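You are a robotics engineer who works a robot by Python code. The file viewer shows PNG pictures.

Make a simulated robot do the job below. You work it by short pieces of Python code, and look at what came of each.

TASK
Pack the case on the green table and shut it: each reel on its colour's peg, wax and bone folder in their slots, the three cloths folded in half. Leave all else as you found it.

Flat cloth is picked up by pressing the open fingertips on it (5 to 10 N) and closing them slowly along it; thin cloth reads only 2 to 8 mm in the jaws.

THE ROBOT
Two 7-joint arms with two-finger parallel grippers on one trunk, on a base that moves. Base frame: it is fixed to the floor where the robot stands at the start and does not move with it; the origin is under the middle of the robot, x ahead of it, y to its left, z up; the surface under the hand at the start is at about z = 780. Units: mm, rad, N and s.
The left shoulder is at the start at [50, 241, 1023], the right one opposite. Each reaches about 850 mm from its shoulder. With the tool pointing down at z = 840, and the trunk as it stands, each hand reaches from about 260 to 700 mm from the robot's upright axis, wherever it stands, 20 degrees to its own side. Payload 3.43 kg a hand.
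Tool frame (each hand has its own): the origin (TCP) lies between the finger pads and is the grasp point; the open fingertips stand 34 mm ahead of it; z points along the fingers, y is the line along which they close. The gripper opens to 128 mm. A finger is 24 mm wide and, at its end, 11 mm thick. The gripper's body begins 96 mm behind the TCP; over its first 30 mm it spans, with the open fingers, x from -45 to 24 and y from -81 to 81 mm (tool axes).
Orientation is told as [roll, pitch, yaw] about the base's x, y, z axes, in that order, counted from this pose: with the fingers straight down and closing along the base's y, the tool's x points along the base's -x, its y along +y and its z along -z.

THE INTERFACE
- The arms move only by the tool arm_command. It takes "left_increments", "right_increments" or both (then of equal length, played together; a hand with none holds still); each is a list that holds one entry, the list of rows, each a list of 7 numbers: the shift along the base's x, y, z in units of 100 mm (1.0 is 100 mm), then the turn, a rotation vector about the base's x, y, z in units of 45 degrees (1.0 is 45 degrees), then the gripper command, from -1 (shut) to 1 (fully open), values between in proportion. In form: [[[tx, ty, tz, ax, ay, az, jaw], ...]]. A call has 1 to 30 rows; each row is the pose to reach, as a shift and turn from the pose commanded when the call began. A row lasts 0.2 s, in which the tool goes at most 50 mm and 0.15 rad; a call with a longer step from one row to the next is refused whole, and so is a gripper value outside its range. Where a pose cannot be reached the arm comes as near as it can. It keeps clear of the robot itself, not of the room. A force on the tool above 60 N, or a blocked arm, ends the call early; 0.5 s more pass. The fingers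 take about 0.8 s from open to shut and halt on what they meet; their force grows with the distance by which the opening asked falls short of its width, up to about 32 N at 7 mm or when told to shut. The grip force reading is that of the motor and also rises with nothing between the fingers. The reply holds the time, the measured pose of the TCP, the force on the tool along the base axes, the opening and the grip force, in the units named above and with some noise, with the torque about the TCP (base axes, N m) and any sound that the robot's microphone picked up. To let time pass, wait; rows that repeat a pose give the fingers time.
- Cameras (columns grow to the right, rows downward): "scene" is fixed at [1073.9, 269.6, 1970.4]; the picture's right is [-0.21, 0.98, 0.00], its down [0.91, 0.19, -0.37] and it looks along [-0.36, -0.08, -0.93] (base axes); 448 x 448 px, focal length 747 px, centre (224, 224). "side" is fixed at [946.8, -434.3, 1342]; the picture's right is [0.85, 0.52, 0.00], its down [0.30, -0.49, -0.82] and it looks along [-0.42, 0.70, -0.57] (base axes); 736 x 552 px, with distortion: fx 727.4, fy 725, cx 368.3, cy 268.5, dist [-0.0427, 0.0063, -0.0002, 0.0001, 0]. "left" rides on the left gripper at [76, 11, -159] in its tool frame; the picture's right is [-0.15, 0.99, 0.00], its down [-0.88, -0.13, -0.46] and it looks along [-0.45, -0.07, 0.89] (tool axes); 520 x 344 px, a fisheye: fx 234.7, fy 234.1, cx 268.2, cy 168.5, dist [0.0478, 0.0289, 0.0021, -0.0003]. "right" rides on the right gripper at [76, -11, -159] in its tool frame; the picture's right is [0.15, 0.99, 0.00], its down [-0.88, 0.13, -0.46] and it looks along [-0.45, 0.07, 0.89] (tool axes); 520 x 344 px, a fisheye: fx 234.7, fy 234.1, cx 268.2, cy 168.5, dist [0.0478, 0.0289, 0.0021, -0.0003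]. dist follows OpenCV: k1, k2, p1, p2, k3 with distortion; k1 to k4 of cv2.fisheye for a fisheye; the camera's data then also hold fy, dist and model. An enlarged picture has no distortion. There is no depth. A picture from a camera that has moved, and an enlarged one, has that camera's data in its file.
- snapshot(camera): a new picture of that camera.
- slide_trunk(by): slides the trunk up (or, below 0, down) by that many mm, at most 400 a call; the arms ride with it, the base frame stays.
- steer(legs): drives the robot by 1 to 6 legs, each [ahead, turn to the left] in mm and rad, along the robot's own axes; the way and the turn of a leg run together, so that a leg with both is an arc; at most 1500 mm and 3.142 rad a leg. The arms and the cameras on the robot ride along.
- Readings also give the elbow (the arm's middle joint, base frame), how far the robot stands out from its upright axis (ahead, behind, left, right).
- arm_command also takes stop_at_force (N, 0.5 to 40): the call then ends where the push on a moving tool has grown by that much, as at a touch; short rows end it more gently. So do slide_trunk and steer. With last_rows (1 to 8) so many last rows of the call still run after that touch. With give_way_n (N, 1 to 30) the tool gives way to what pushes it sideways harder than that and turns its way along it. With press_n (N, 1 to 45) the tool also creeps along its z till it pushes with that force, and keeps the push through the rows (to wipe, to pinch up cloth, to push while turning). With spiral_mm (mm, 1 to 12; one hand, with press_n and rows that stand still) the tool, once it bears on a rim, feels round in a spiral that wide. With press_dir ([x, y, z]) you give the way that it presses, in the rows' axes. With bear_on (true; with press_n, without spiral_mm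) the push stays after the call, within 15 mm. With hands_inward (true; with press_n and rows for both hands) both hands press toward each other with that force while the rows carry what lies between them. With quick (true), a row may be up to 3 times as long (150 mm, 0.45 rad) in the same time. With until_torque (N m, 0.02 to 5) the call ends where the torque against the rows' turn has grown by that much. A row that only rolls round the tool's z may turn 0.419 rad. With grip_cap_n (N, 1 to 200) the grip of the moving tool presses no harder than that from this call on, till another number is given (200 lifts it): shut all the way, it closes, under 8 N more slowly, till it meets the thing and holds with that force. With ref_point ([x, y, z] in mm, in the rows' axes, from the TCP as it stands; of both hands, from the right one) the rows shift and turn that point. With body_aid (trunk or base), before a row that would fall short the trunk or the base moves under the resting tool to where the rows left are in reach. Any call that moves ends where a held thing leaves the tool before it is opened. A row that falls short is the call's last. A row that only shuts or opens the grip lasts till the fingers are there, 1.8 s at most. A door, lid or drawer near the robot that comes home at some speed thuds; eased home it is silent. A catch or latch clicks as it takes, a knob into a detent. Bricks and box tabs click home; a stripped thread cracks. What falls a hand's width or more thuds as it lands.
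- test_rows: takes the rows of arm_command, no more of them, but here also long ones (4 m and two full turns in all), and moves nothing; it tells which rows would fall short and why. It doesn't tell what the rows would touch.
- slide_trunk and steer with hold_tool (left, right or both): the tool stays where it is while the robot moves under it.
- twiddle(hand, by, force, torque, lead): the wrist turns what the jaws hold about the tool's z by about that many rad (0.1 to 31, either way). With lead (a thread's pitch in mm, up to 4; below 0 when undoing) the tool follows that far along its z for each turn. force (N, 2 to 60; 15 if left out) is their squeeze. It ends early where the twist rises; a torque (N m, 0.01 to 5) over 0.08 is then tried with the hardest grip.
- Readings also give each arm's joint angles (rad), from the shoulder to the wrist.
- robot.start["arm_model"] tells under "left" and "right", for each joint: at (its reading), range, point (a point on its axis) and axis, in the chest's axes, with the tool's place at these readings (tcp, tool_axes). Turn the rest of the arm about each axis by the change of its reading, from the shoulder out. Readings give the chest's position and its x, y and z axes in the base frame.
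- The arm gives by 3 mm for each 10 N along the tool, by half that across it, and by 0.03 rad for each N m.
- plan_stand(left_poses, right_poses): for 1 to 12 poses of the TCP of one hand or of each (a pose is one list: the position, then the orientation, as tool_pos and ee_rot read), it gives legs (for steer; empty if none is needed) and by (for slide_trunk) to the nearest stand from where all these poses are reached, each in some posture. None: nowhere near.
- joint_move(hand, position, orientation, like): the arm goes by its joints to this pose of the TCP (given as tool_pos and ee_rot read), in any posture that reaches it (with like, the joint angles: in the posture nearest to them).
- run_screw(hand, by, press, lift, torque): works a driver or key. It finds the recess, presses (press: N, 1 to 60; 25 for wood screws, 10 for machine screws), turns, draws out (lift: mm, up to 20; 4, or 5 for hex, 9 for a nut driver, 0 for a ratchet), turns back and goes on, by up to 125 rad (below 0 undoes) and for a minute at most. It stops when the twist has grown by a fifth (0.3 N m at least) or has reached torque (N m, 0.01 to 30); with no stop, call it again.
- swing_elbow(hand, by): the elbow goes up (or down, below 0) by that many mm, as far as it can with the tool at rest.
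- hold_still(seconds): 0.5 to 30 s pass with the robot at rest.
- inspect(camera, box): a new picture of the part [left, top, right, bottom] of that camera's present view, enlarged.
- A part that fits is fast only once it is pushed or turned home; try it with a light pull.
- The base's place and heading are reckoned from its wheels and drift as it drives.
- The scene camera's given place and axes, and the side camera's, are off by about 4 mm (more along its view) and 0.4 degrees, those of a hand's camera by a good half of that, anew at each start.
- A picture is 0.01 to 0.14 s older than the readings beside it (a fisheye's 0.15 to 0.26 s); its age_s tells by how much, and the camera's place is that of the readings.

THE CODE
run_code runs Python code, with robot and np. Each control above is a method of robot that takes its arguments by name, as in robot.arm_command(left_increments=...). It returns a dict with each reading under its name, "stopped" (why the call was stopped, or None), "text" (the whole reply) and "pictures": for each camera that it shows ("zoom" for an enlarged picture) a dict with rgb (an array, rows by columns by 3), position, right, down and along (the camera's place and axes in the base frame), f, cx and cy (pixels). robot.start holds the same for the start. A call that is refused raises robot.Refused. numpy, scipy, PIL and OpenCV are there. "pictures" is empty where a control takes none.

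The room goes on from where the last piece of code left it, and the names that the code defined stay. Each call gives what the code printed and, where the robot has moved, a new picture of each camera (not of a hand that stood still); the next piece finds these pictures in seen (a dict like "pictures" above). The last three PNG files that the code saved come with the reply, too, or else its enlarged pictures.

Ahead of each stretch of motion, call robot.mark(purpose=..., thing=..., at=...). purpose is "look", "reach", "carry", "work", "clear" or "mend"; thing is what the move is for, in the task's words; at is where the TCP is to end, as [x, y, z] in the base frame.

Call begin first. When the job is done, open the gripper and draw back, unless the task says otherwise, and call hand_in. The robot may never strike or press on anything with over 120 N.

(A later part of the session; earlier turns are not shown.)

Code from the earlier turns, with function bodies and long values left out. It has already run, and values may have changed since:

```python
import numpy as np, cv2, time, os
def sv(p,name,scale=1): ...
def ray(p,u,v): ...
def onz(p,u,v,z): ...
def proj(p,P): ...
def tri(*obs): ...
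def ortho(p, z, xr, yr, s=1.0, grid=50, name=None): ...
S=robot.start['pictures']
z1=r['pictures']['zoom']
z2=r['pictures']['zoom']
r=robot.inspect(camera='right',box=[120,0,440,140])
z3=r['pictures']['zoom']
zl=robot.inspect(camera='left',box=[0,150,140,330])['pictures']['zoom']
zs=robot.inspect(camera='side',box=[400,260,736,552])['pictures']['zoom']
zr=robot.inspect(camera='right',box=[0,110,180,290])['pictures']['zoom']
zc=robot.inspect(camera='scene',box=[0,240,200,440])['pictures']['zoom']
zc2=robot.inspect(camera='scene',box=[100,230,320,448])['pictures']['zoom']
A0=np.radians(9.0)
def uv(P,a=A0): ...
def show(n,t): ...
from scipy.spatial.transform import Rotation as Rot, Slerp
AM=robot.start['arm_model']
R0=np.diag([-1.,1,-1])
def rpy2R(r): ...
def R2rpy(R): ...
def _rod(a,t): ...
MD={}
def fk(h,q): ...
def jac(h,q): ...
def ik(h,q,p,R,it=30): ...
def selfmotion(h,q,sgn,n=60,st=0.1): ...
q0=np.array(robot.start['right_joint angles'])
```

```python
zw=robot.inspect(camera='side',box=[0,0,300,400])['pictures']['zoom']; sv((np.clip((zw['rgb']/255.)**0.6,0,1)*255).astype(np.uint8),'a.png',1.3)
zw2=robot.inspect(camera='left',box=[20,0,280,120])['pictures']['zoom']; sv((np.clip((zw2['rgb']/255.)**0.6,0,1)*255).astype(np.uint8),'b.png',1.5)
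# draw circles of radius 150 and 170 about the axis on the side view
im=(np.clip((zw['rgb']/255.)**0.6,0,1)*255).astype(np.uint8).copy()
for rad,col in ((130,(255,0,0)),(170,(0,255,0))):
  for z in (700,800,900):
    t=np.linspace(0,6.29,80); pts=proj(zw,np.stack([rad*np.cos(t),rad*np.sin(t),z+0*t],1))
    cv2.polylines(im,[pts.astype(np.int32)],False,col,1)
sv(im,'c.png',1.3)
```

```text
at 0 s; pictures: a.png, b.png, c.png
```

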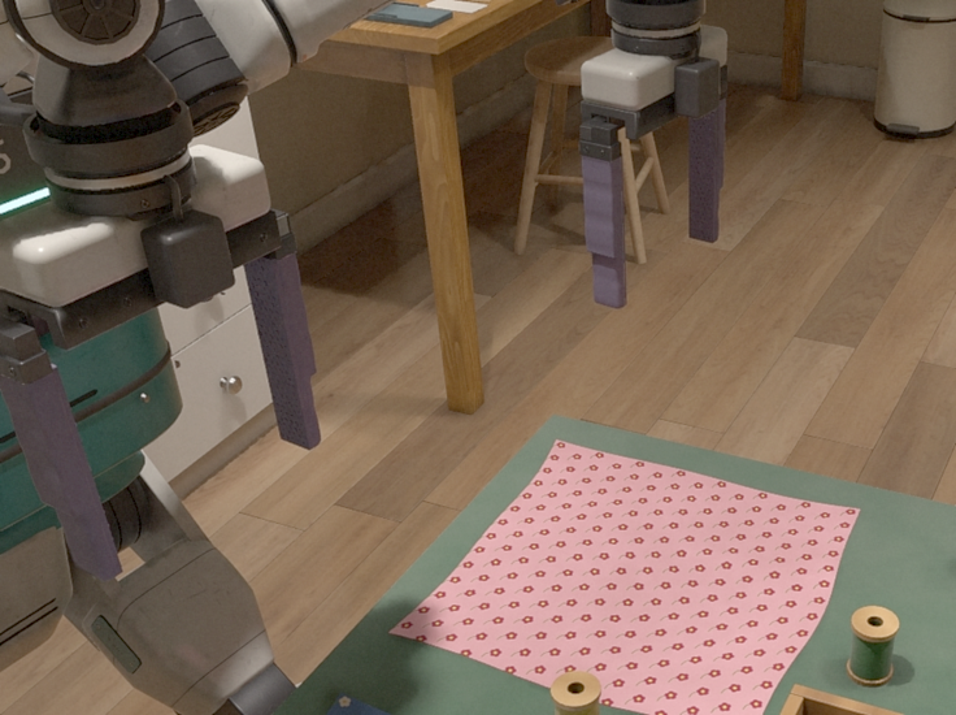

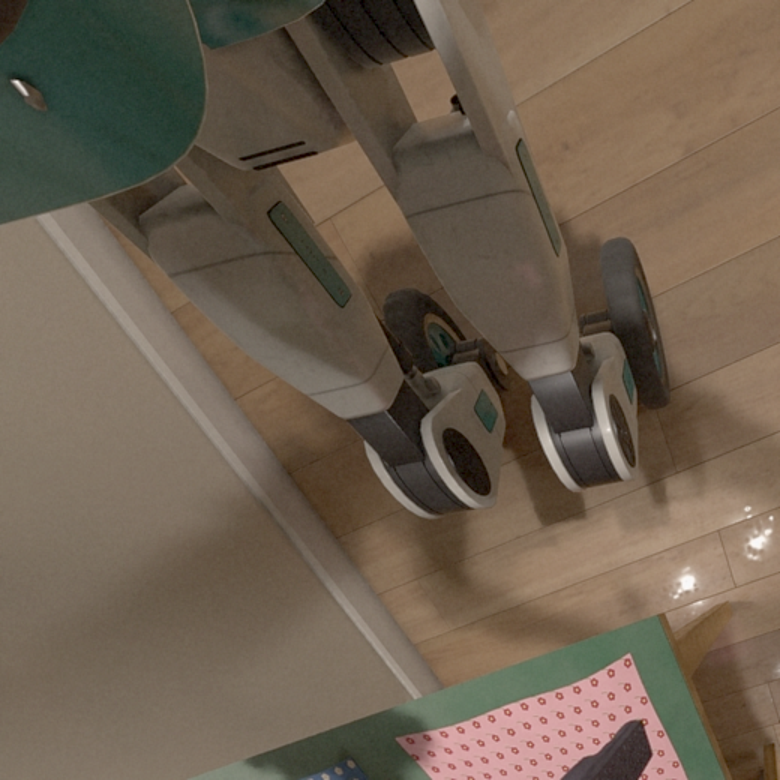

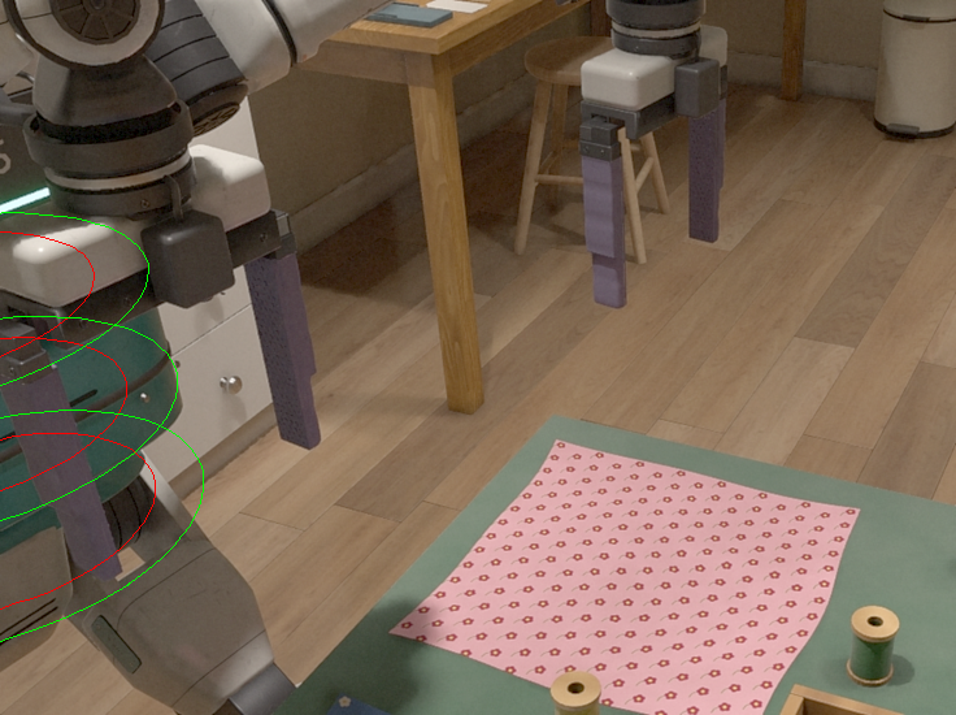

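```python
def Rz(a): return Rot.from_euler('z',a,degrees=True).as_matrix()
def Ry(a): return Rot.from_euler('y',a,degrees=True).as_matrix()
def Rx(a): return Rot.from_euler('x',a,degrees=True).as_matrix()
def TR(yaw=0,fwd=0,side=0,spin=0):
    # table-frame tool rotation: spin about own axis, fingers tilted forward by fwd, to the right by side, then yaw
    return Rz(yaw)@Rx(-side)@Ry(-fwd)@Rz(spin)@R0
Q0={h:np.array(robot.start[h+'_joint angles']) for h in('left','right')}
def tochest(st,p,R):
    Rc=Rz(st[2]); return Rc.T@(np.array(p,float)-[st[0],st[1],st[3]]),Rc.T@R
def follow(h,q,p,R,n=25):
    p0,Ra,_,_=fk(h,q); rv=Rot.from_matrix(R@Ra.T).as_rotvec()
    for s in np.linspace(0,1,n)[1:]:
        q,a,b=ik(h,q,p0+(p-p0)*s,Rot.from_rotvec(rv*s).as_matrix()@Ra,it=8)
    return ik(h,q,p,R,it=60)
def rep(h,st,p,R,name='',q=None):
    pc,Rc=tochest(st,p,R); q,a,b=follow(h,Q0[h] if q is None else q,pc,Rc)
    W=lambda e:(Rz(st[2])@e+[st[0],st[1],st[3]])
    if a>1 or b>0.01: print(name,h,'FAIL',round(a),round(b,2),q.round(2));return q
    o=selfmotion(h,q,1)+selfmotion(h,q,-1)+[(q,fk(h,q)[2][3])]
    lo=min(o,key=lambda t:t[1][2])
    print(name,h,q.round(2),'elbow',W(fk(h,q)[2][3]).round(),'lowest',W(lo[1]).round(),'d',np.linalg.norm(fk(h,q)[2][5]-fk(h,q)[2][1]).round())
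    return q
for st in [(240,-200,0,1150),(240,-240,-10,1150),(240,-240,-15,1200)]:
    print(st)
    rep('left',st,(888,-348,830),TR(-20,25),'peg3')
    rep('left',st,(888,-406,830),TR(-25,30),'peg4')
    rep('left',st,(803,153,830),TR(0,25),'red')
    rep('right',st,(888,-406,830),TR(0,20),'peg4')
    rep('right',st,(555,-420,820),TR(0,0),'wax')
    rep('right',st,(878,-178,830),TR(0,15),'waxslot')
    for sp in (90,-90):
        rep('right',st,(567,-646,810),TR(0,0,10,sp),f'cream{sp}')
        rep('right',st,(790,-660,830),TR(0,25,10,sp),f'lay{sp}')
        rep('right',st,(570,-9,810),TR(0,0,-15,sp),f'pink{sp}')
        rep('left',st,(567,-506,810),TR(0,0,25,sp),f'cream{sp}')
        rep('left',st,(790,-520,830),TR(0,25,25,sp),f'lay{sp}')
```

```text
(240, -200, 0, 1150)
peg3 left FAIL 135 0.14 [ 1.4  -0.4  -1.88  0.22  1.57 -0.98  0.46]
peg4 left FAIL 100 0.13 [ 1.33 -0.4  -1.88  0.03  1.56 -0.89  0.35]
red left [ 1.73  1.01 -2.13  1.66  1.28 -0.81  0.81] elbow [ 469.  295. 1168.] lowest [452.  92. 890.] d 441.0
peg4 right [ 1.55  0.5  -1.87  1.19 -1.73  1.02 -2.35] elbow [ 571. -572. 1137.] lowest [ 532. -484.  960.] d 528.0
wax right [ 1.63  1.   -2.01  2.31 -1.82  1.26 -1.8 ] elbow [ 472. -693. 1152.] lowest [ 396. -650.  946.] d 282.0
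waxslot right [ 1.49 -0.19 -1.86  0.58 -1.58  1.17 -2.33] elbow [ 590. -365. 1119.] lowest [ 564. -340. 1044.] d 596.0
cream90 right FAIL 13 1.06 [ 2.19  1.5  -2.57  2.09 -1.88  1.29 -3.  ]
lay90 right FAIL 49 1.12 [ 2.06  0.97 -2.57  1.57 -1.66  0.63 -3.  ]
pink90 right [ 1.47 -0.2  -1.84  1.48 -1.69  1.06 -3.  ] elbow [ 588. -360. 1115.] lowest [ 588. -360. 1115.] d 478.0
cream90 left FAIL 98 0.08 [ 1.71 -0.4  -2.17  1.15  2.01 -0.59  3.  ]
lay90 left FAIL 235 0.3 [ 1.36 -0.4  -1.86  0.6   1.26 -0.82  3.  ]
cream-90 right [ 1.76  1.52 -2.15  2.1  -1.91  1.34 -0.92] elbow [ 325. -750. 1145.] lowest [ 291. -674.  945.] d 339.0
lay-90 right [ 1.61  1.18 -1.97  1.6  -1.98  0.91 -0.98] elbow [ 427. -720. 1148.] lowest [ 424. -581.  907.] d 453.0
pink-90 right [ 1.67 -0.27 -2.02  1.48 -1.46  0.85  0.14] elbow [ 583. -340. 1170.] lowest [ 443. -312.  913.] d 478.0
cream-90 left FAIL 27 0.04 [ 1.3  -0.4  -1.74  1.1   1.36 -0.98  0.01]
lay-90 left FAIL 240 0.31 [ 1.35 -0.4  -1.84  0.59  1.25 -0.82 -0.12]
(240, -240, -10, 1150)
peg3 left [ 1.57  0.02 -2.    0.93  1.48 -0.91  0.86] elbow [ 634.  -78. 1140.] lowest [ 547. -155.  979.] d 563.0
peg4 left [ 1.52 -0.12 -1.99  0.79  1.44 -0.84  0.82] elbow [ 622. -118. 1126.] lowest [ 547. -172.  994.] d 579.0
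red left [ 1.84  1.4  -2.22  1.76  1.25 -0.82  0.68] elbow [ 452.  275. 1157.] lowest [471.  54. 880.] d 420.0
peg4 right [ 1.5   0.08 -1.84  0.83 -1.66  1.04 -2.49] elbow [ 551. -546. 1123.] lowest [ 522. -491. 1006.] d 574.0
wax right [ 1.62  0.62 -1.96  2.14 -1.74  1.24 -1.77] elbow [ 479. -693. 1155.] lowest [ 405. -655.  942.] d 328.0
waxslot right FAIL 160 0.23 [ 1.43 -0.28 -1.79  0.4  -1.65  1.22 -2.38]
cream90 right FAIL 26 0.89 [ 2.09  0.9  -2.57  2.01 -1.64  1.   -3.  ]
lay90 right FAIL 18 0.98 [ 1.95  0.58 -2.57  1.47 -1.6   0.57 -3.  ]
pink90 right FAIL 63 0.31 [ 1.37 -0.4  -1.79  1.15 -1.67  1.13 -3.  ]
cream90 left FAIL 46 0.08 [ 2.03 -0.4  -2.46  1.49  2.49 -0.21  3.  ]
lay90 left [ 1.13 -0.24 -1.28  0.91  0.66 -1.08  3.  ] elbow [ 581. -150. 1028.] lowest [ 532. -178.  981.] d 566.0
cream-90 right [ 1.71  1.11 -2.11  2.02 -1.83  1.29 -0.78] elbow [ 352. -778. 1162.] lowest [ 304. -716.  949.] d 358.0
lay-90 right [ 1.58  0.82 -1.94  1.49 -1.96  0.93 -0.92] elbow [ 432. -736. 1145.] lowest [ 413. -619.  924.] d 476.0
pink-90 right FAIL 57 0.09 [ 1.25 -0.4  -1.67  1.14 -1.83  1.24 -0.1 ]
cream-90 left [ 1.53 -0.16 -1.94  1.48  1.41 -0.79  0.34] elbow [ 618. -130. 1131.] lowest [ 442. -161.  902.] d 477.0
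lay-90 left [ 1.51 -0.27 -1.99  0.91  1.3  -0.75  0.13] elbow [ 603. -160. 1124.] lowest [ 533. -177.  982.] d 566.0
(240, -240, -15, 1200)
peg3 left [ 1.5   0.13 -2.05  1.    1.39 -0.84  0.98] elbow [ 654.  -79. 1169.] lowest [ 548. -148.  997.] d 554.0
peg4 left [ 1.46 -0.01 -2.04  0.87  1.33 -0.77  0.95] elbow [ 642. -119. 1155.] lowest [ 544. -172. 1011.] d 571.0
red left [ 1.79  1.49 -2.32  1.75  1.15 -0.69  0.75] elbow [ 470.  267. 1195.] lowest [459.  36. 914.] d 423.0
peg4 right [ 1.36 -0.19 -1.82  0.41 -1.61  0.97 -2.73] elbow [ 529. -487. 1131.] lowest [ 514. -463. 1086.] d 605.0
wax right [ 1.52  0.47 -2.01  1.99 -1.82  1.17 -1.83] elbow [ 467. -681. 1178.] lowest [ 351. -610.  944.] d 365.0
waxslot right FAIL 223 0.31 [ 1.32 -0.28 -1.82  0.4  -1.72  1.17 -2.36]
cream90 right FAIL 27 0.87 [ 1.92  0.67 -2.57  1.85 -1.62  0.84 -3.  ]
lay90 right FAIL 6 0.98 [ 1.78  0.4  -2.57  1.3  -1.58  0.49 -3.  ]
pink90 right FAIL 119 0.48 [ 1.23 -0.4  -1.87  1.03 -1.73  1.08 -3.  ]
cream90 left [ 0.62 -0.11 -1.08  1.49  0.57 -1.43  3.  ] elbow [ 515. -118.  956.] lowest [ 428. -156.  932.] d 476.0
lay90 left [ 0.98 -0.15 -1.18  0.95  0.5  -1.05  3.  ] elbow [ 581. -150. 1037.] lowest [ 507. -193.  995.] d 560.0
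cream-90 right [ 1.59  0.91 -2.12  1.87 -1.88  1.18 -0.77] elbow [ 362. -765. 1192.] lowest [ 287. -642.  939.] d 394.0
lay-90 right [ 1.47  0.63 -1.94  1.3  -1.97  0.84 -0.95] elbow [ 433. -715. 1166.] lowest [ 396. -619.  977.] d 510.0
pink-90 right FAIL 111 0.17 [ 0.98 -0.4  -1.61  1.   -2.07  1.29 -0.25]
cream-90 left [ 1.45 -0.09 -2.02  1.49  1.28 -0.72  0.44] elbow [ 632. -143. 1154.] lowest [ 432. -154.  932.] d 476.0
lay-90 left [ 1.44 -0.18 -2.07  0.95  1.18 -0.69  0.28] elbow [ 620. -167. 1153.] lowest [ 511. -190.  995.] d 560.0
at 0 s; pictures: none, as the robot has not moved
```

```python
from scipy.interpolate import CubicSpline, PchipInterpolator
ST={'r':dict(robot.start)}; JAW={'left':1.0,'right':1.0}; LOG=[]
TF=dict(a=9.0,o=np.zeros(3))
def B(p): return Rz(TF['a'])@np.array(p,float)+TF['o']          # table -> base
def T(p): return Rz(-TF['a'])@(np.array(p,float)-TF['o'])       # base -> table
def BR(R): return Rz(TF['a'])@R
def pose(h): r=ST['r']; return np.array(r[h+'_tool_pos'],float),rpy2R(r[h+'_ee_rot'])
def upd(r,quiet=False):
    ST['r'].update({k:v for k,v in r.items() if k!='pictures'}); LOG.append({k:v for k,v in r.items() if k!='pictures'})
    if not quiet:
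        s=ST['r']; print('t',s['time'],'stopped:',r.get('stopped'),'base',s['robot x, y, heading'],'chest',s['chest position'])
        for h in('left','right'):
            print(' ',h,'T',T(s[h+'_tool_pos']).round(1),'rot',np.degrees(s[h+'_ee_rot']).round(1),'F',s[h+'_contact_force'],'w',s[h+'_gripper_width'],'g',s[h+'_gripper_force'],'elb',T(s[h+'_elbow']).round(),'q',np.round(s[h+'_joint angles'],2))
        ex=[l for l in r['text'].split('\n') if not l.startswith(('left_','right_','time','trunk travel','robot x','stands out','chest '))]
        if ex: print('  ',ex)
    return r
def w2j(w): return float(np.clip(2*w/128-1,-1,1))
def curve(h,wps,N=400):
    # wps: list of (p,R or None,width or None) in the base frame -> dense smooth path
    p0,Ra=pose(h);P=[p0];V=[np.zeros(3)];J=[JAW[h]]
    for p,R,w in wps:
        P.append(np.array(p,float)); V.append(V[-1] if R is None else Rot.from_matrix(R@Ra.T).as_rotvec()); J.append(J[-1] if w is None else w2j(w))
    P=np.array(P);V=np.array(V);J=np.array(J)
    d=np.maximum(np.maximum(np.linalg.norm(np.diff(P,axis=0),axis=1),np.linalg.norm(np.diff(V,axis=0),axis=1)*330),1e-3)
    s=np.r_[0,np.cumsum(d)]; ss=np.linspace(0,s[-1],N)
    Pd=PchipInterpolator(s,P)(ss);Vd=PchipInterpolator(s,V)(ss);Jd=np.interp(ss,s,J)
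    L=np.r_[0,np.cumsum(np.maximum(np.maximum(np.linalg.norm(np.diff(Pd,axis=0),axis=1),np.linalg.norm(np.diff(Vd,axis=0),axis=1)*330),1e-6))]
    return L,Pd-p0,Vd,Jd
def ease(n):
    v=np.minimum(1,np.minimum((np.arange(n)+0.8)/2.5,(n-np.arange(n)-0.3)/3.0)); return np.cumsum(v)/v.sum()
def mkrows(paths,speed=42,n=None,hold=0,lin=False):
    C={h:curve(h,w) for h,w in paths.items()}; Lm=max(c[0][-1] for c in C.values())
    ez=(lambda n:np.arange(1,n+1)/n) if lin else ease
    if n is None:
        n=1
        while np.diff(np.r_[0,ez(n)]).max()*Lm>speed: n+=1
    e=ez(n);out={}
    for h,(L,P,V,J) in C.items():
        s=e*L[-1]
        rows=np.column_stack([np.interp(s,L,P[:,i])/100 for i in range(3)]+[np.interp(s,L,V[:,i])/(np.pi/4) for i in range(3)]+[np.interp(s,L,J)]).tolist()
        out[h+'_increments']=[rows+[rows[-1]]*hold]
    return out
def go(paths,speed=42,n=None,hold=0,lin=False,test=False,quiet=False,**kw):
    rows=mkrows(paths,speed,n,hold,lin)
    if test:
        r=robot.test_rows(**rows); print(len(list(rows.values())[0][0]),'rows:',r['text']); return r
    r=robot.arm_command(**rows,**kw)
    for h in paths: JAW[h]=rows[h+'_increments'][0][-1][6]
    return upd(r,quiet)
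def grip(ws,n=1,**kw):
    rows={h+'_increments':[[[0,0,0,0,0,0,w2j(w)]]*n] for h,w in ws.items()}
    r=robot.arm_command(**rows,**kw)
    for h,w in ws.items(): JAW[h]=w2j(w)
    return upd(r)
def zoomat(cam,P,half=40,full=None):
    full=full or robot.snapshot(camera=cam)['pictures'][cam]
    u,v=proj(full,P)[0]; H,W=full['rgb'].shape[:2]
    u=np.clip(u,half,W-half);v=np.clip(v,half,H-half)
    return robot.inspect(camera=cam,box=[int(u-half),int(v-half),int(u+half),int(v+half)])['pictures']['zoom']
# picture of the purple reel from the start pose, for triangulation
pz0=zoomat('right',[531,-344,810],35)
Rg=TR(0,25)
purple=np.array([531,-344.,775])
def gpos(base,R,hc=30,back=18): return np.array(base)+[0,0,hc]-R[:,2]*back
pg=gpos(purple,Rg); print(pg)
path={'right':[(pg+[-35,0,75],Rg,64)]}
go(path,test=True)
robot.mark(purpose='reach',thing='purple reel',at=pg.round().tolist())
go(path)
pz1=zoomat('right',[531,-344,800],45)
sv(pz0,'a.png');sv(pz1,'b.png')
```

```text
[ 523.39287129 -344.          821.31354017]
9 rows: every row is in reach
t 2.6 stopped: None base [-5.0, 0.8, 0.004] chest [-0.0, -0.0, 1022.5]
  left T [492.4 277.6 930.8] rot [ 0.2 -0.1 -0.1] F [-0.1, 0.2, 0.2] w 128.0 g 0.0 elb [ 264.  467. 1117.] q [ 2.22  1.06 -1.96  1.7   1.89 -1.72  0.6 ]
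  right T [ 428.3 -416.5  896.6] rot [  0.  -24.9   0.2] F [-0.7, -0.2, 0.0] w 63.0 g 0.1 elb [  73. -548. 1060.] q [ 1.93  1.26 -1.69  1.99 -1.67  1.4  -2.4 ]
   ["right joints allow a turn about the tool's z of: [5.411, -0.524]"]
at 3 s; pictures: scene, right, side, a.png, b.png
```

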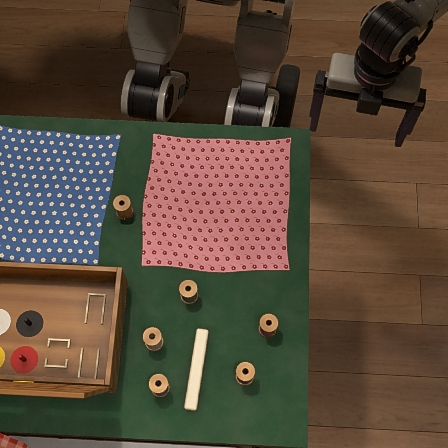

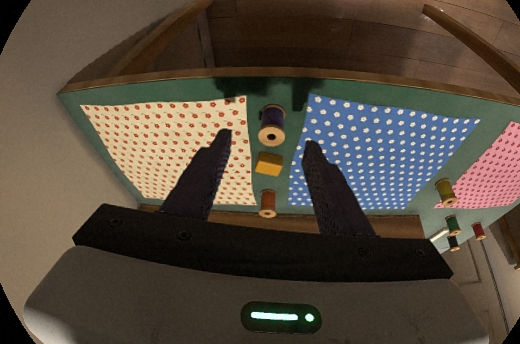

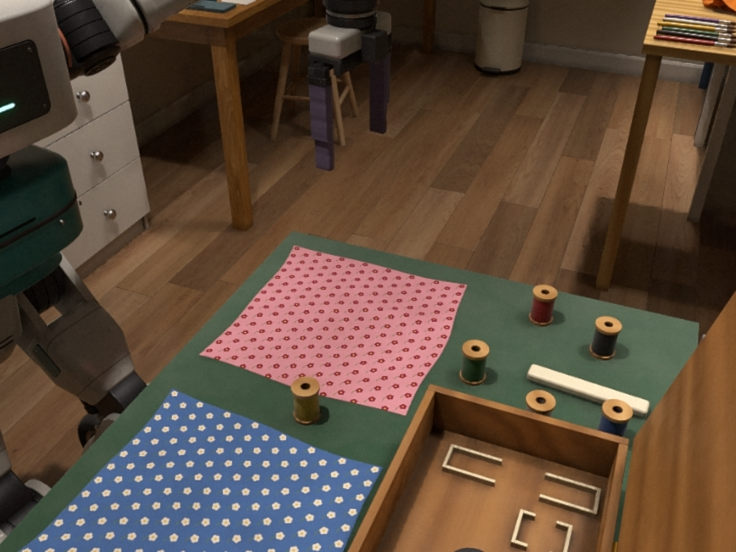

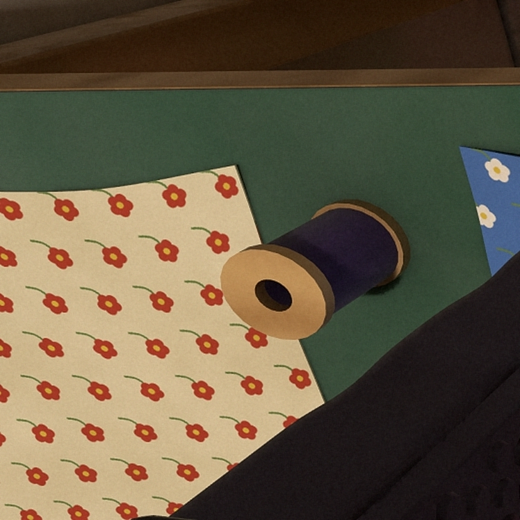

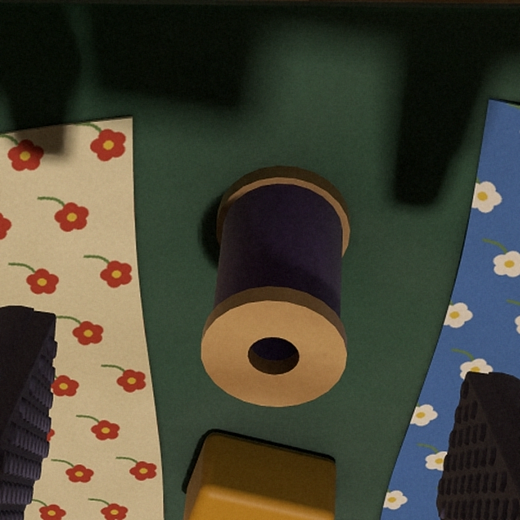

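```python
fullR1=robot.snapshot(camera='right')['pictures']['right']
show('purple top',tri((pz0,273.5,295),(pz1,273.5,356)))
show('cream NL',tri((pz0,236.5,166),(pz1,132.5,117)))
show('blue NR',tri((pz0,460,146),(pz1,489.5,99)))
show('fl1',tri((pz0,226,186),(pz1,108,145)))
show('fl2',tri((pz0,217,242),(pz1,116,273.5)))
show('fl3',tri((pz0,174,195.5),(pz1,25,156)))
show('fl4',tri((pz0,497,170),(pz1,485,196)))
fz=robot.inspect(camera='right',box=[195,100,345,250])['pictures']['zoom']
p,R=pose('right'); w=ST['r']['right_gripper_width']
im=fz['rgb'].copy(); im=(np.clip((im/255.)**0.6,0,1)*255).astype(np.uint8)
im=cv2.resize(im,None,fx=2,fy=2,interpolation=cv2.INTER_CUBIC)
for sy in(1,-1):
    for sx in (1,-1):
        for zz in (34,0,-40):
            q=proj(fz,p+R@[12*sx,sy*w/2,zz])[0]*2+0.5; cv2.circle(im,tuple(q.round().astype(int)),3,(0,255,0),-1)
    q=proj(fz,p+R@[12,sy*(w/2+11),34])[0]*2+.5; cv2.circle(im,tuple(q.round().astype(int)),3,(255,0,0),-1)
sv(im,'a.png')
print(R.T@(fz['position']-p), ST['r']['text'])
```

```text
purple top [ 531.3 -340.2  824.4] uv [ 471.6 -419.1  824.4] [0.2 0.2]
cream NL [ 510.4 -374.9  782.9] uv [ 445.5 -450.2  782.9] [0.4 0.4]
blue NR [ 493.6 -304.6  782.9] uv [ 439.9 -378.1  782.9] [0.4 0.4]
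fl1 [ 517.8 -379.6  783.2] uv [ 452.  -455.9  783.2] [0.3 0.3]
fl2 [ 531.  -373.3  802.8] uv [ 466.1 -451.7  802.8] [2.9 2.9]
fl3 [ 523.8 -397.   782.9] uv [ 455.2 -474.   782.9] [0.2 0.2]
fl4 [ 507.3 -298.   783.6] uv [ 454.4 -373.7  783.6] [7. 7.]
[  76.1036566   -11.69104616 -159.74821718] time: 2.6
left_tool_pos: [442.9, 351.2, 930.8]
left_ee_rot: [0.004, -0.002, -0.002]
left_contact_force: [-0.1, 0.2, 0.2]
left_moment: [-0.03, 0.0, -0.02]
left_gripper_width: 128.0
left_gripper_force: 0.0
left_joint angles: [2.218, 1.061, -1.96, 1.702, 1.892, -1.716, 0.602]
left_elbow: [188.0, 503.0, 1116.9]
right_tool_pos: [488.2, -344.4, 896.6]
right_ee_rot: [0.0, -0.435, 0.003]
right_contact_force: [-0.7, -0.2, 0.0]
right_moment: [-0.14, 0.02, 0.13]
right_gripper_width: 63.0
right_gripper_force: 0.1
right_joint angles: [1.927, 1.258, -1.688, 1.993, -1.672, 1.405, -2.402]
right_elbow: [158.0, -530.0, 1060.0]
right joints allow a turn about the tool's z of: [5.411, -0.524]
trunk travel left (down, up): [-194.0, 207.0]
robot x, y, heading: [-5.0, 0.8, 0.004]
stands out: [510.0, 280.0, 570.0, 590.0]
chest position: [-0.0, -0.0, 1022.5]
chest axes: [[1.0, 0.0, 0.0], [0.0, 1.0, 0.0], [0.0, 0.0, 1.0]]
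at 3 s; pictures: a.png
```

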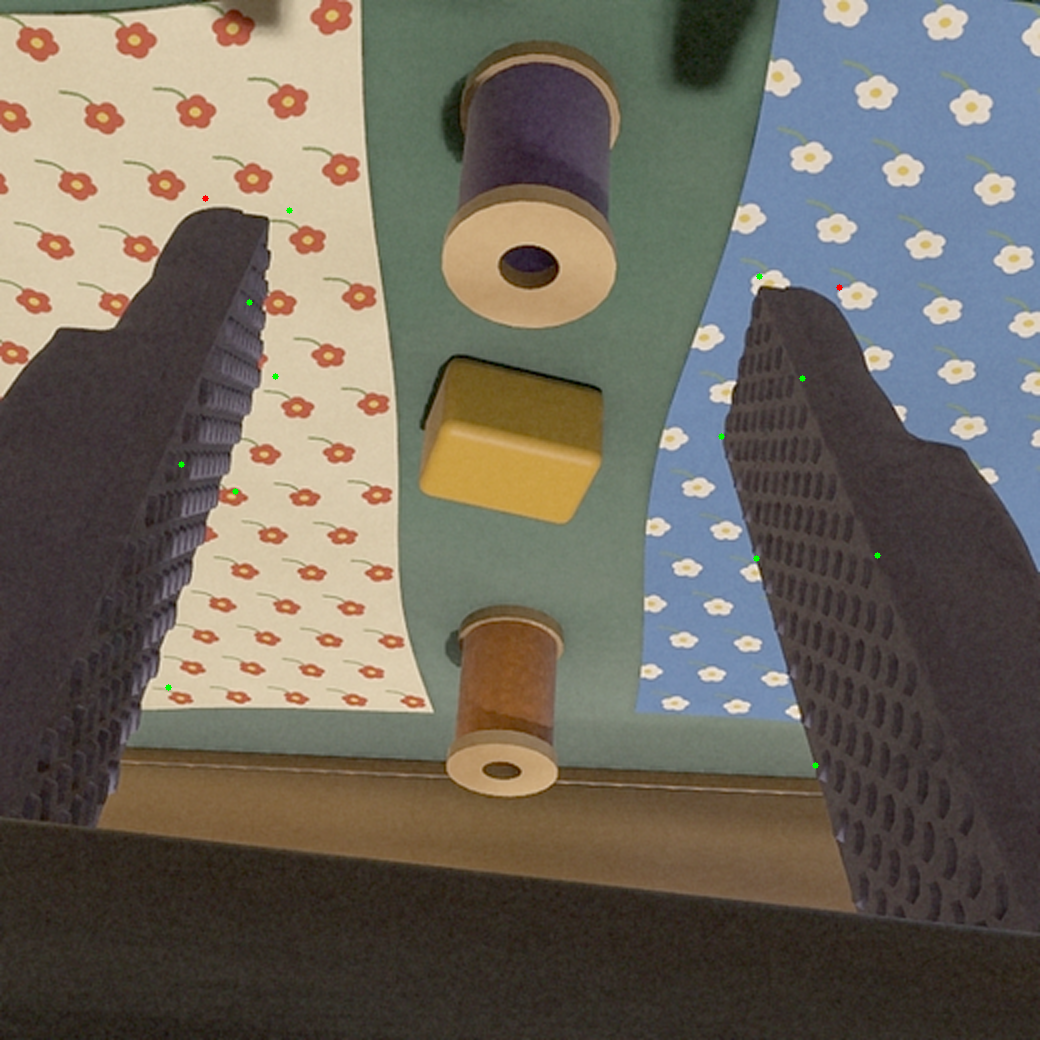

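```python
def go2(paths,then=None,after=None,speed=42,n=None,hold=0,quiet=False,**kw):
    # path, then a jaw change at its end pose, then optional further shifts (mm, base axes)
    rows=mkrows(paths,speed,n,hold)
    for h in paths:
        L=rows[h+'_increments'][0]; last=list(L[-1])
        if then is not None:
            last[6]=w2j(then[h] if isinstance(then,dict) else then); L.append(list(last))
        for d in (after or []):
            L.append([last[0]+d[0]/100,last[1]+d[1]/100,last[2]+d[2]/100]+last[3:])
    r=robot.arm_command(**rows,**kw)
    for h in paths: JAW[h]=rows[h+'_increments'][0][-1][6]
    return upd(r,quiet)
purple=np.array([531,-339.,780]); pg=gpos(purple,Rg)
robot.mark(purpose='reach',thing='purple reel',at=pg.round().tolist())
go2({'right':[(pg+[-8,0,28],Rg,56),(pg,Rg,50)]},then=0,speed=28,hold=1,grip_cap_n=20)
pz2=robot.inspect(camera='right',box=[220,110,320,210])['pictures']['zoom']; sv(pz2,'a.png',2)
```

```text
t 5.3 stopped: None base [-5.0, 0.8, 0.004] chest [-0.0, -0.0, 1022.4]
  left T [492.5 277.6 930.7] rot [ 0.2 -0.1 -0.1] F [0.1, 0.3, -0.1] w 128.0 g 0.1 elb [ 264.  467. 1117.] q [ 2.22  1.06 -1.96  1.7   1.89 -1.72  0.6 ]
  right T [ 464.1 -416.5  825.9] rot [  0.  -25.1  -0.2] F [3.3, -1.3, 0.9] w 27.5 g 16.7 elb [ 100. -542. 1049.] q [ 1.8   1.18 -1.79  1.91 -1.79  1.21 -2.36]
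   ["right joints allow a turn about the tool's z of: [5.411, -0.524]"]
at 5 s; pictures: scene, right, side, a.png
```

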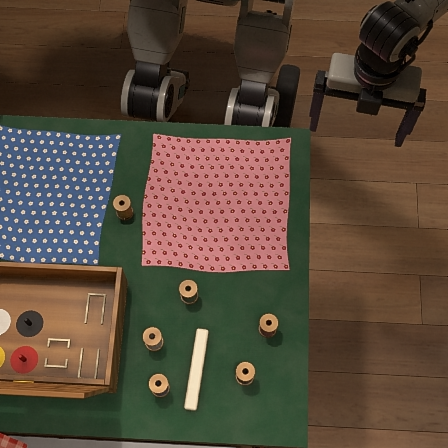

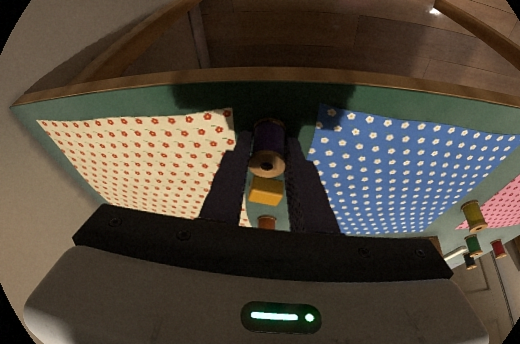

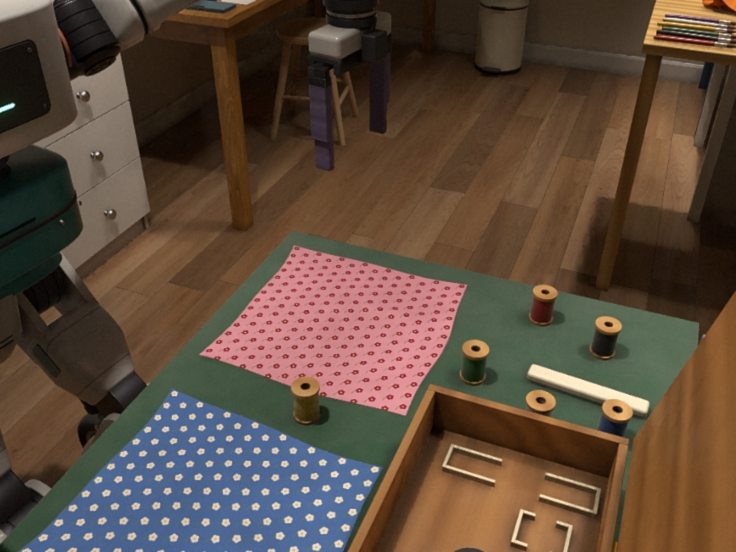

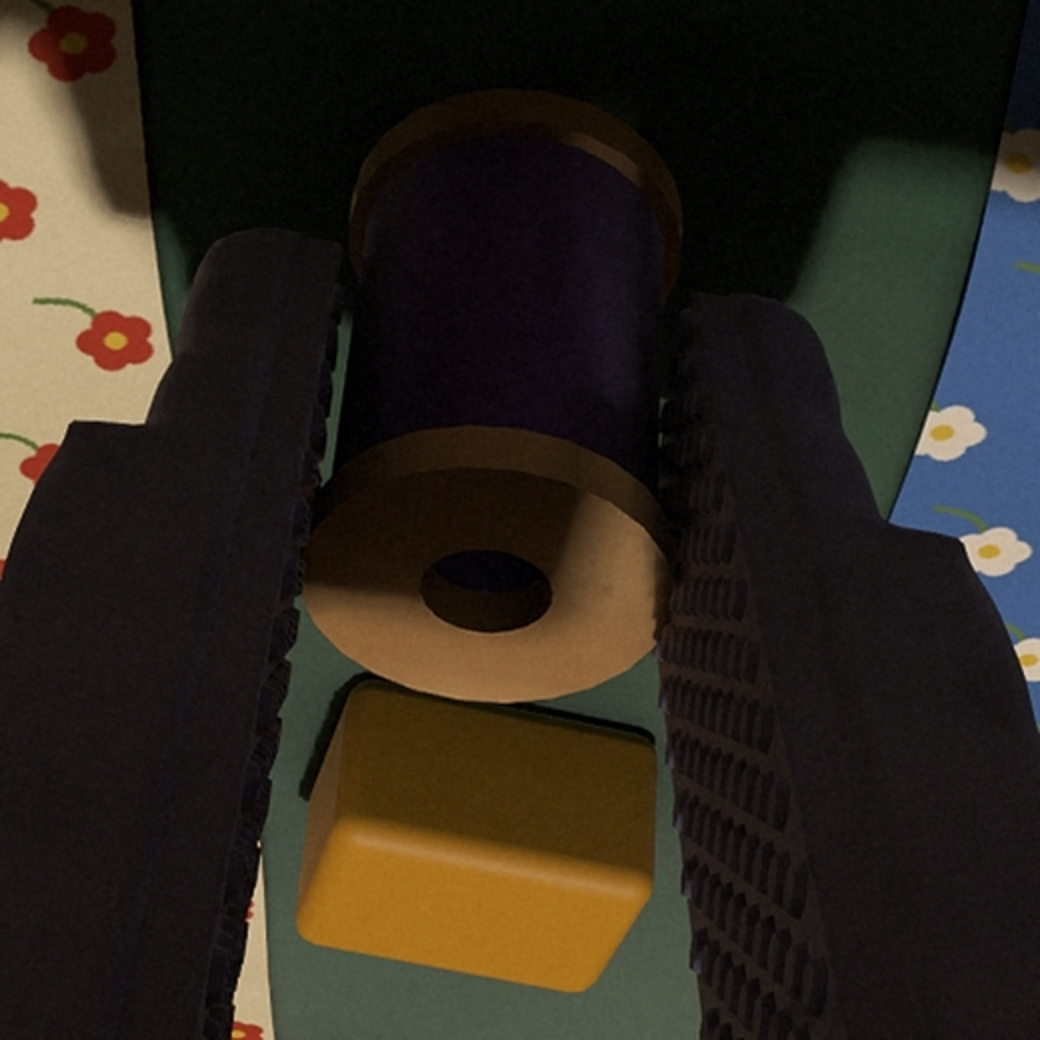

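```python
fullR2=robot.snapshot(camera='right')['pictures']['right']
GP={'purple':pose('right')}
calR=[]
calR.append(robot.inspect(camera='right',box=[100,80,260,240])['pictures']['zoom'])
calR.append(robot.inspect(camera='right',box=[290,80,450,240])['pictures']['zoom'])
robot.mark(purpose='carry',thing='purple reel',at=[470,-90,990])
upd(robot.slide_trunk(by=165))
path={'right':[(np.array([480,-90,990.]),TR(0,25),None)]}
go(path)
print(ST['r']['stands out'])
```

```text
t 8.0 stopped: None base [-5.0, 0.8, 0.004] chest [0.1, -0.0, 1188.6]
  left T [ 492.2  277.4 1094.7] rot [ 0.2 -0.1  0. ] F [0.0, 1.0, -0.8] w 128.0 g 0.0 elb [ 264.  467. 1282.] q [ 2.22  1.06 -1.96  1.71  1.89 -1.71  0.6 ]
  right T [ 463.9 -416.3  990. ] rot [  0.  -25.1  -0.2] F [-0.1, -2.5, 0.2] w 27.5 g 17.8 elb [ 100. -542. 1216.] q [ 1.81  1.18 -1.81  1.91 -1.8   1.2  -2.36]
t 10.3 stopped: None base [-5.0, 0.8, 0.004] chest [-0.0, -0.1, 1187.8]
  left T [ 492.3  277.3 1095.6] rot [ 0.2 -0.1 -0.1] F [-0.1, 1.6, -0.3] w 128.0 g 0.2 elb [ 264.  467. 1282.] q [ 2.22  1.06 -1.96  1.7   1.89 -1.72  0.6 ]
  right T [ 459.9 -164.4  991.2] rot [  0.3 -25.    0. ] F [-0.7, -1.7, 0.3] w 27.5 g 17.4 elb [ 257. -429. 1241.] q [ 1.78  0.54 -1.74  2.   -1.87  1.39 -1.64]
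   ["right joints allow a turn about the tool's z of: [4.887, -1.396]"]
[500.0, 280.0, 570.0, 440.0]
at 10 s; pictures: scene, right, left, side, 031_zoom.png, 032_zoom.png
```

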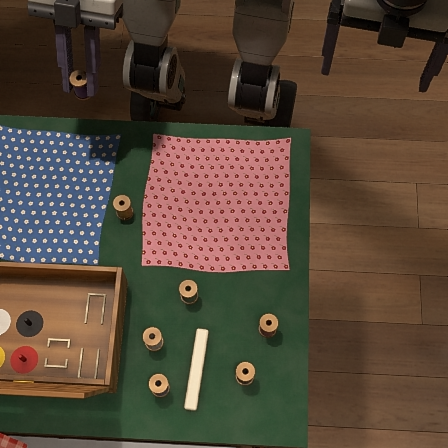

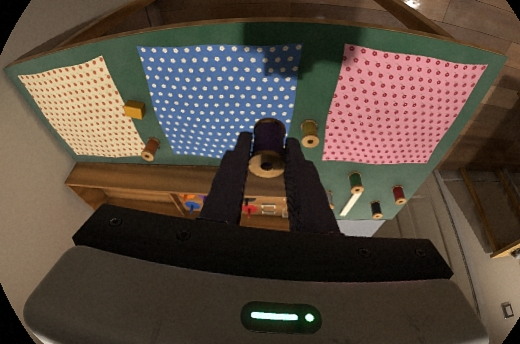

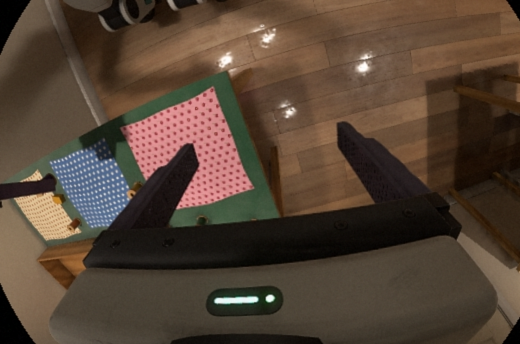

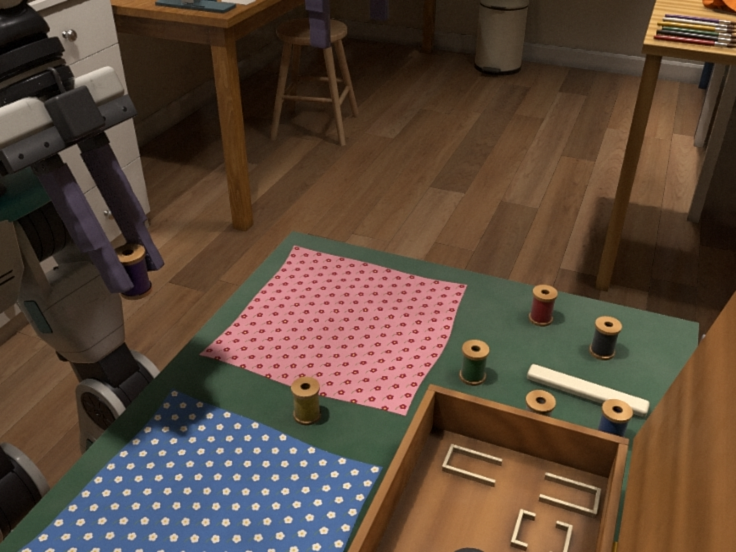

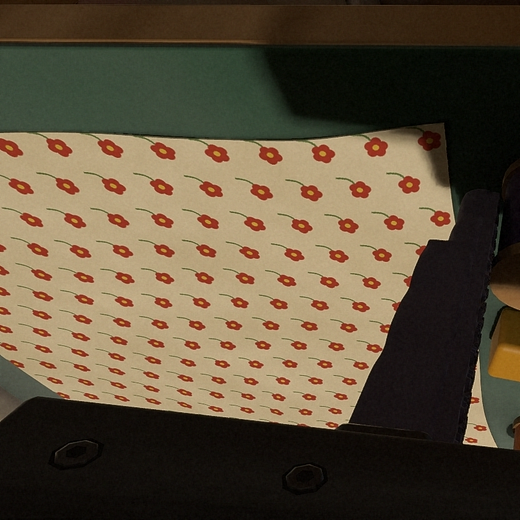

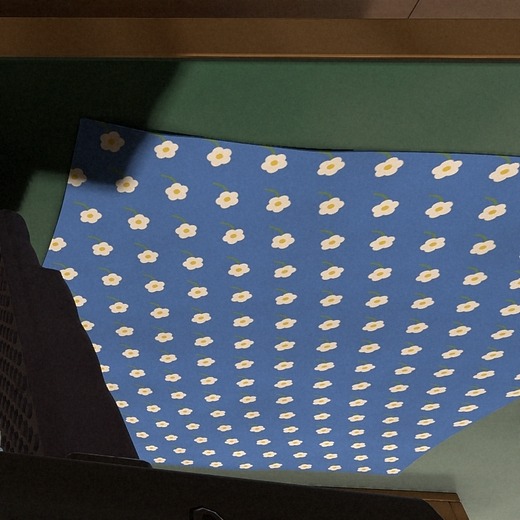

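```python
fullR3=robot.snapshot(camera='right')['pictures']['right']; fullL3=robot.snapshot(camera='left')['pictures']['left']
y1=robot.inspect(camera='right',box=[55,130,235,240])['pictures']['zoom']; sv(y1,'a.png',2)
y2=robot.inspect(camera='right',box=[300,150,420,240])['pictures']['zoom']; sv(y2,'b.png',2)
y3=robot.inspect(camera='right',box=[110,30,310,180])['pictures']['zoom']
y4=robot.inspect(camera='right',box=[0,40,170,180])['pictures']['zoom']
y5=robot.inspect(camera='right',box=[300,30,500,180])['pictures']['zoom']
def orthoT(p,z,ur,vr,s=1.0,grid=50,name=None,gam=1.0):
    # top-down in the table frame: up = +u, left = +v
    q=dict(p); Rt=Rz(-TF['a'])
    q['position']=T(p['position'])
    for k in('right','down','along'): q[k]=Rt@np.array(p[k])
    if gam!=1: q['rgb']=(255*(p['rgb']/255.)**gam).astype(np.uint8)
    return ortho(q,z,ur,vr,s,grid,name)
orthoT(fullR3,782,(400,1000),(-800,250),1.15,name='c.png');
```

```text
at 10 s; pictures: a.png, b.png, c.png
```

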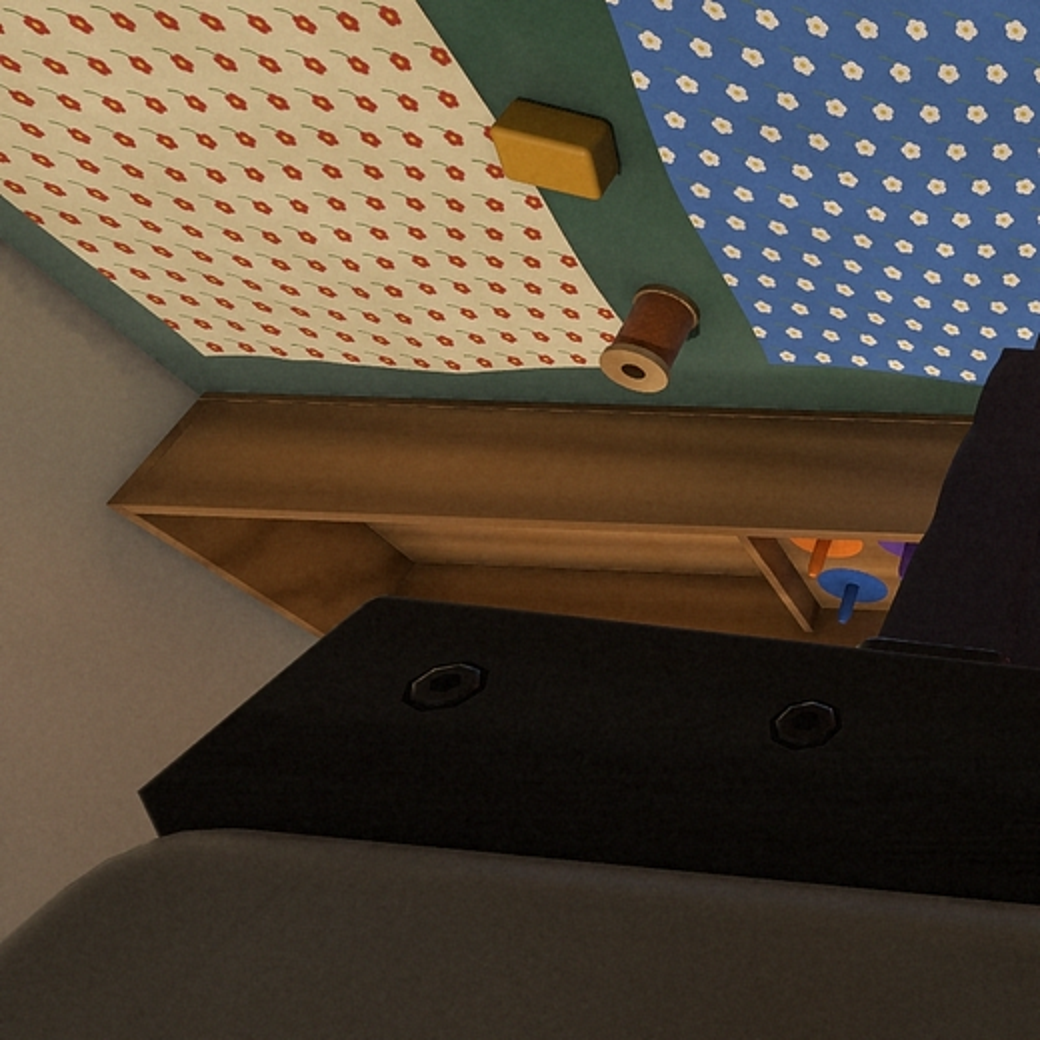

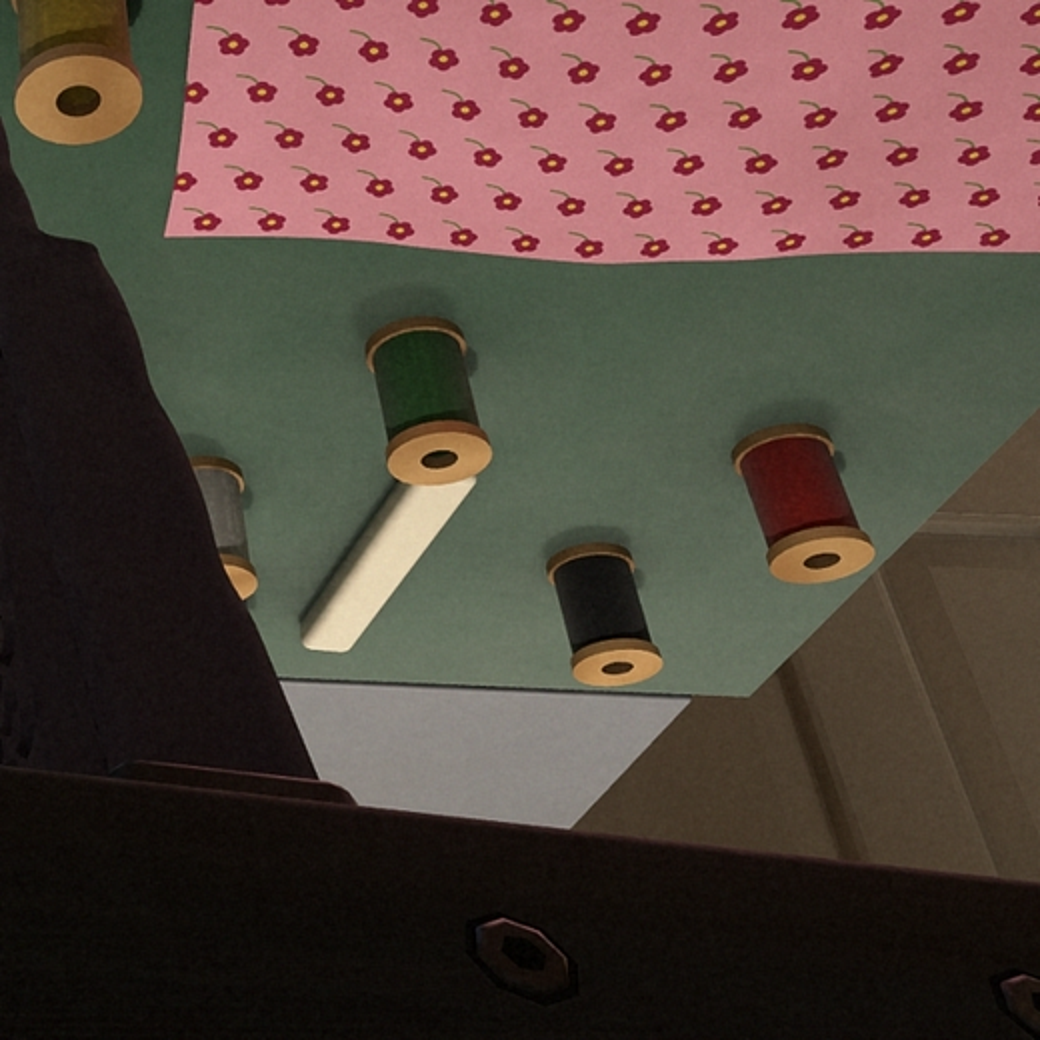

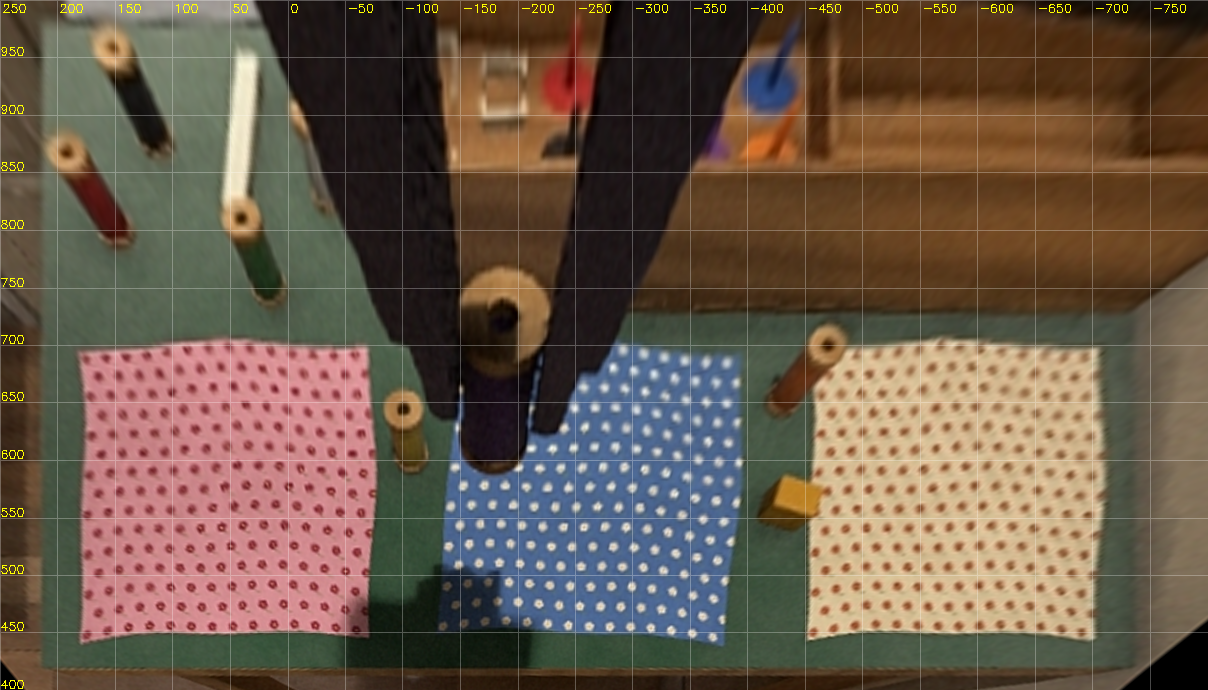

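```python
q0=np.array(ST['r']['right_joint angles'])
o=selfmotion('right',q0,1)
for q,e in o[::3]+o[-1:]: print(q.round(2),e.round())
def simlegs(legs,start=None,n=40):
    x,y,th=start or ST['r']['robot x, y, heading']; out=[(x,y,th)]
    for d,a in legs:
        for i in range(n):
            x+=d/n*np.cos(th+a/n/2); y+=d/n*np.sin(th+a/n/2); th+=a/n; out.append((x,y,th))
    return np.array(out)
def sweep(legs,pts):
    tr=simlegs(legs)
    for name,(px,py,rad) in pts.items():
        W=np.array([T([x+px*np.cos(t)-py*np.sin(t),y+px*np.sin(t)+py*np.cos(t),0]) for x,y,t in tr])
        print('  ',name,'min v',round(W[:,1].min()-rad),'max u',round(W[:,0].max()+rad))
    print('   end',T([*tr[-1,:2],0]).round(),np.degrees(tr[-1,2])-TF['a'])
from scipy.optimize import fsolve
def solve_legs(goal,R1,R2):
    g=B([goal[0],goal[1],0]); gh=np.radians(goal[2]+TF['a']); h0=ST['r']['robot x, y, heading'][2]
    mk=lambda x:[[R1*abs(x[0]),x[0]],[x[1],0],[R2*abs(gh-h0-x[0]),gh-h0-x[0]]]
    x=fsolve(lambda x:simlegs(mk(x))[-1,:2]-g[:2],[-0.7,200]); return mk(x)
for R1,R2 in((0,0),(0,150),(60,200)):
    legs=solve_legs((240,-240,-10),R1,R2); print(np.round(legs,3))
    sweep(legs,{'elbow now':(326,-385,58),'elbow down':(250,-290,58),'hand':(500,-130,40),'wheel':(100,-260,20),'hipL':(110,190,10)})
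```

```text
[ 1.72  0.55 -1.68  2.   -1.9   1.44 -1.65] [ 322. -386.   39.]
[ 1.56  0.55 -1.5   2.   -1.99  1.57 -1.71] [ 325. -386.   -3.]
[ 1.39  0.53 -1.32  2.   -2.08  1.71 -1.77] [ 324. -380.  -44.]
[ 1.24  0.48 -1.15  2.   -2.19  1.83 -1.85] [ 321. -368.  -85.]
[ 1.1   0.41 -0.99  2.   -2.31  1.95 -1.95] [ 314. -349. -123.]
[ 1.05  0.38 -0.94  2.   -2.35  1.99 -1.99] [ 311. -341. -135.]
[[  0.     -0.626]
 [343.934   0.   ]
 [  0.      0.604]]
   elbow now min v -802 max u 552
   elbow down min v -681 max u 494
   hand min v -724 max u 750
   wheel min v -539 max u 313
   hipL min v -192 max u 462
   end [ 240. -240.    0.] -10.000000000000002
[[  0.     -0.731]
 [244.28    0.   ]
 [106.455   0.71 ]]
   elbow now min v -777 max u 552
   elbow down min v -656 max u 494
   hand min v -696 max u 750
   wheel min v -534 max u 313
   hipL min v -162 max u 393
   end [ 240. -240.    0.] -9.999999999999982
[[ 54.877  -0.915]
 [126.319   0.   ]
 [178.632   0.893]]
   elbow now min v -771 max u 552
   elbow down min v -651 max u 494
   hand min v -682 max u 750
   wheel min v -534 max u 313
   hipL min v -154 max u 391
   end [ 240. -240.    0.] -10.000000000000057
at 10 s; pictures: none, as the robot has not moved
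```

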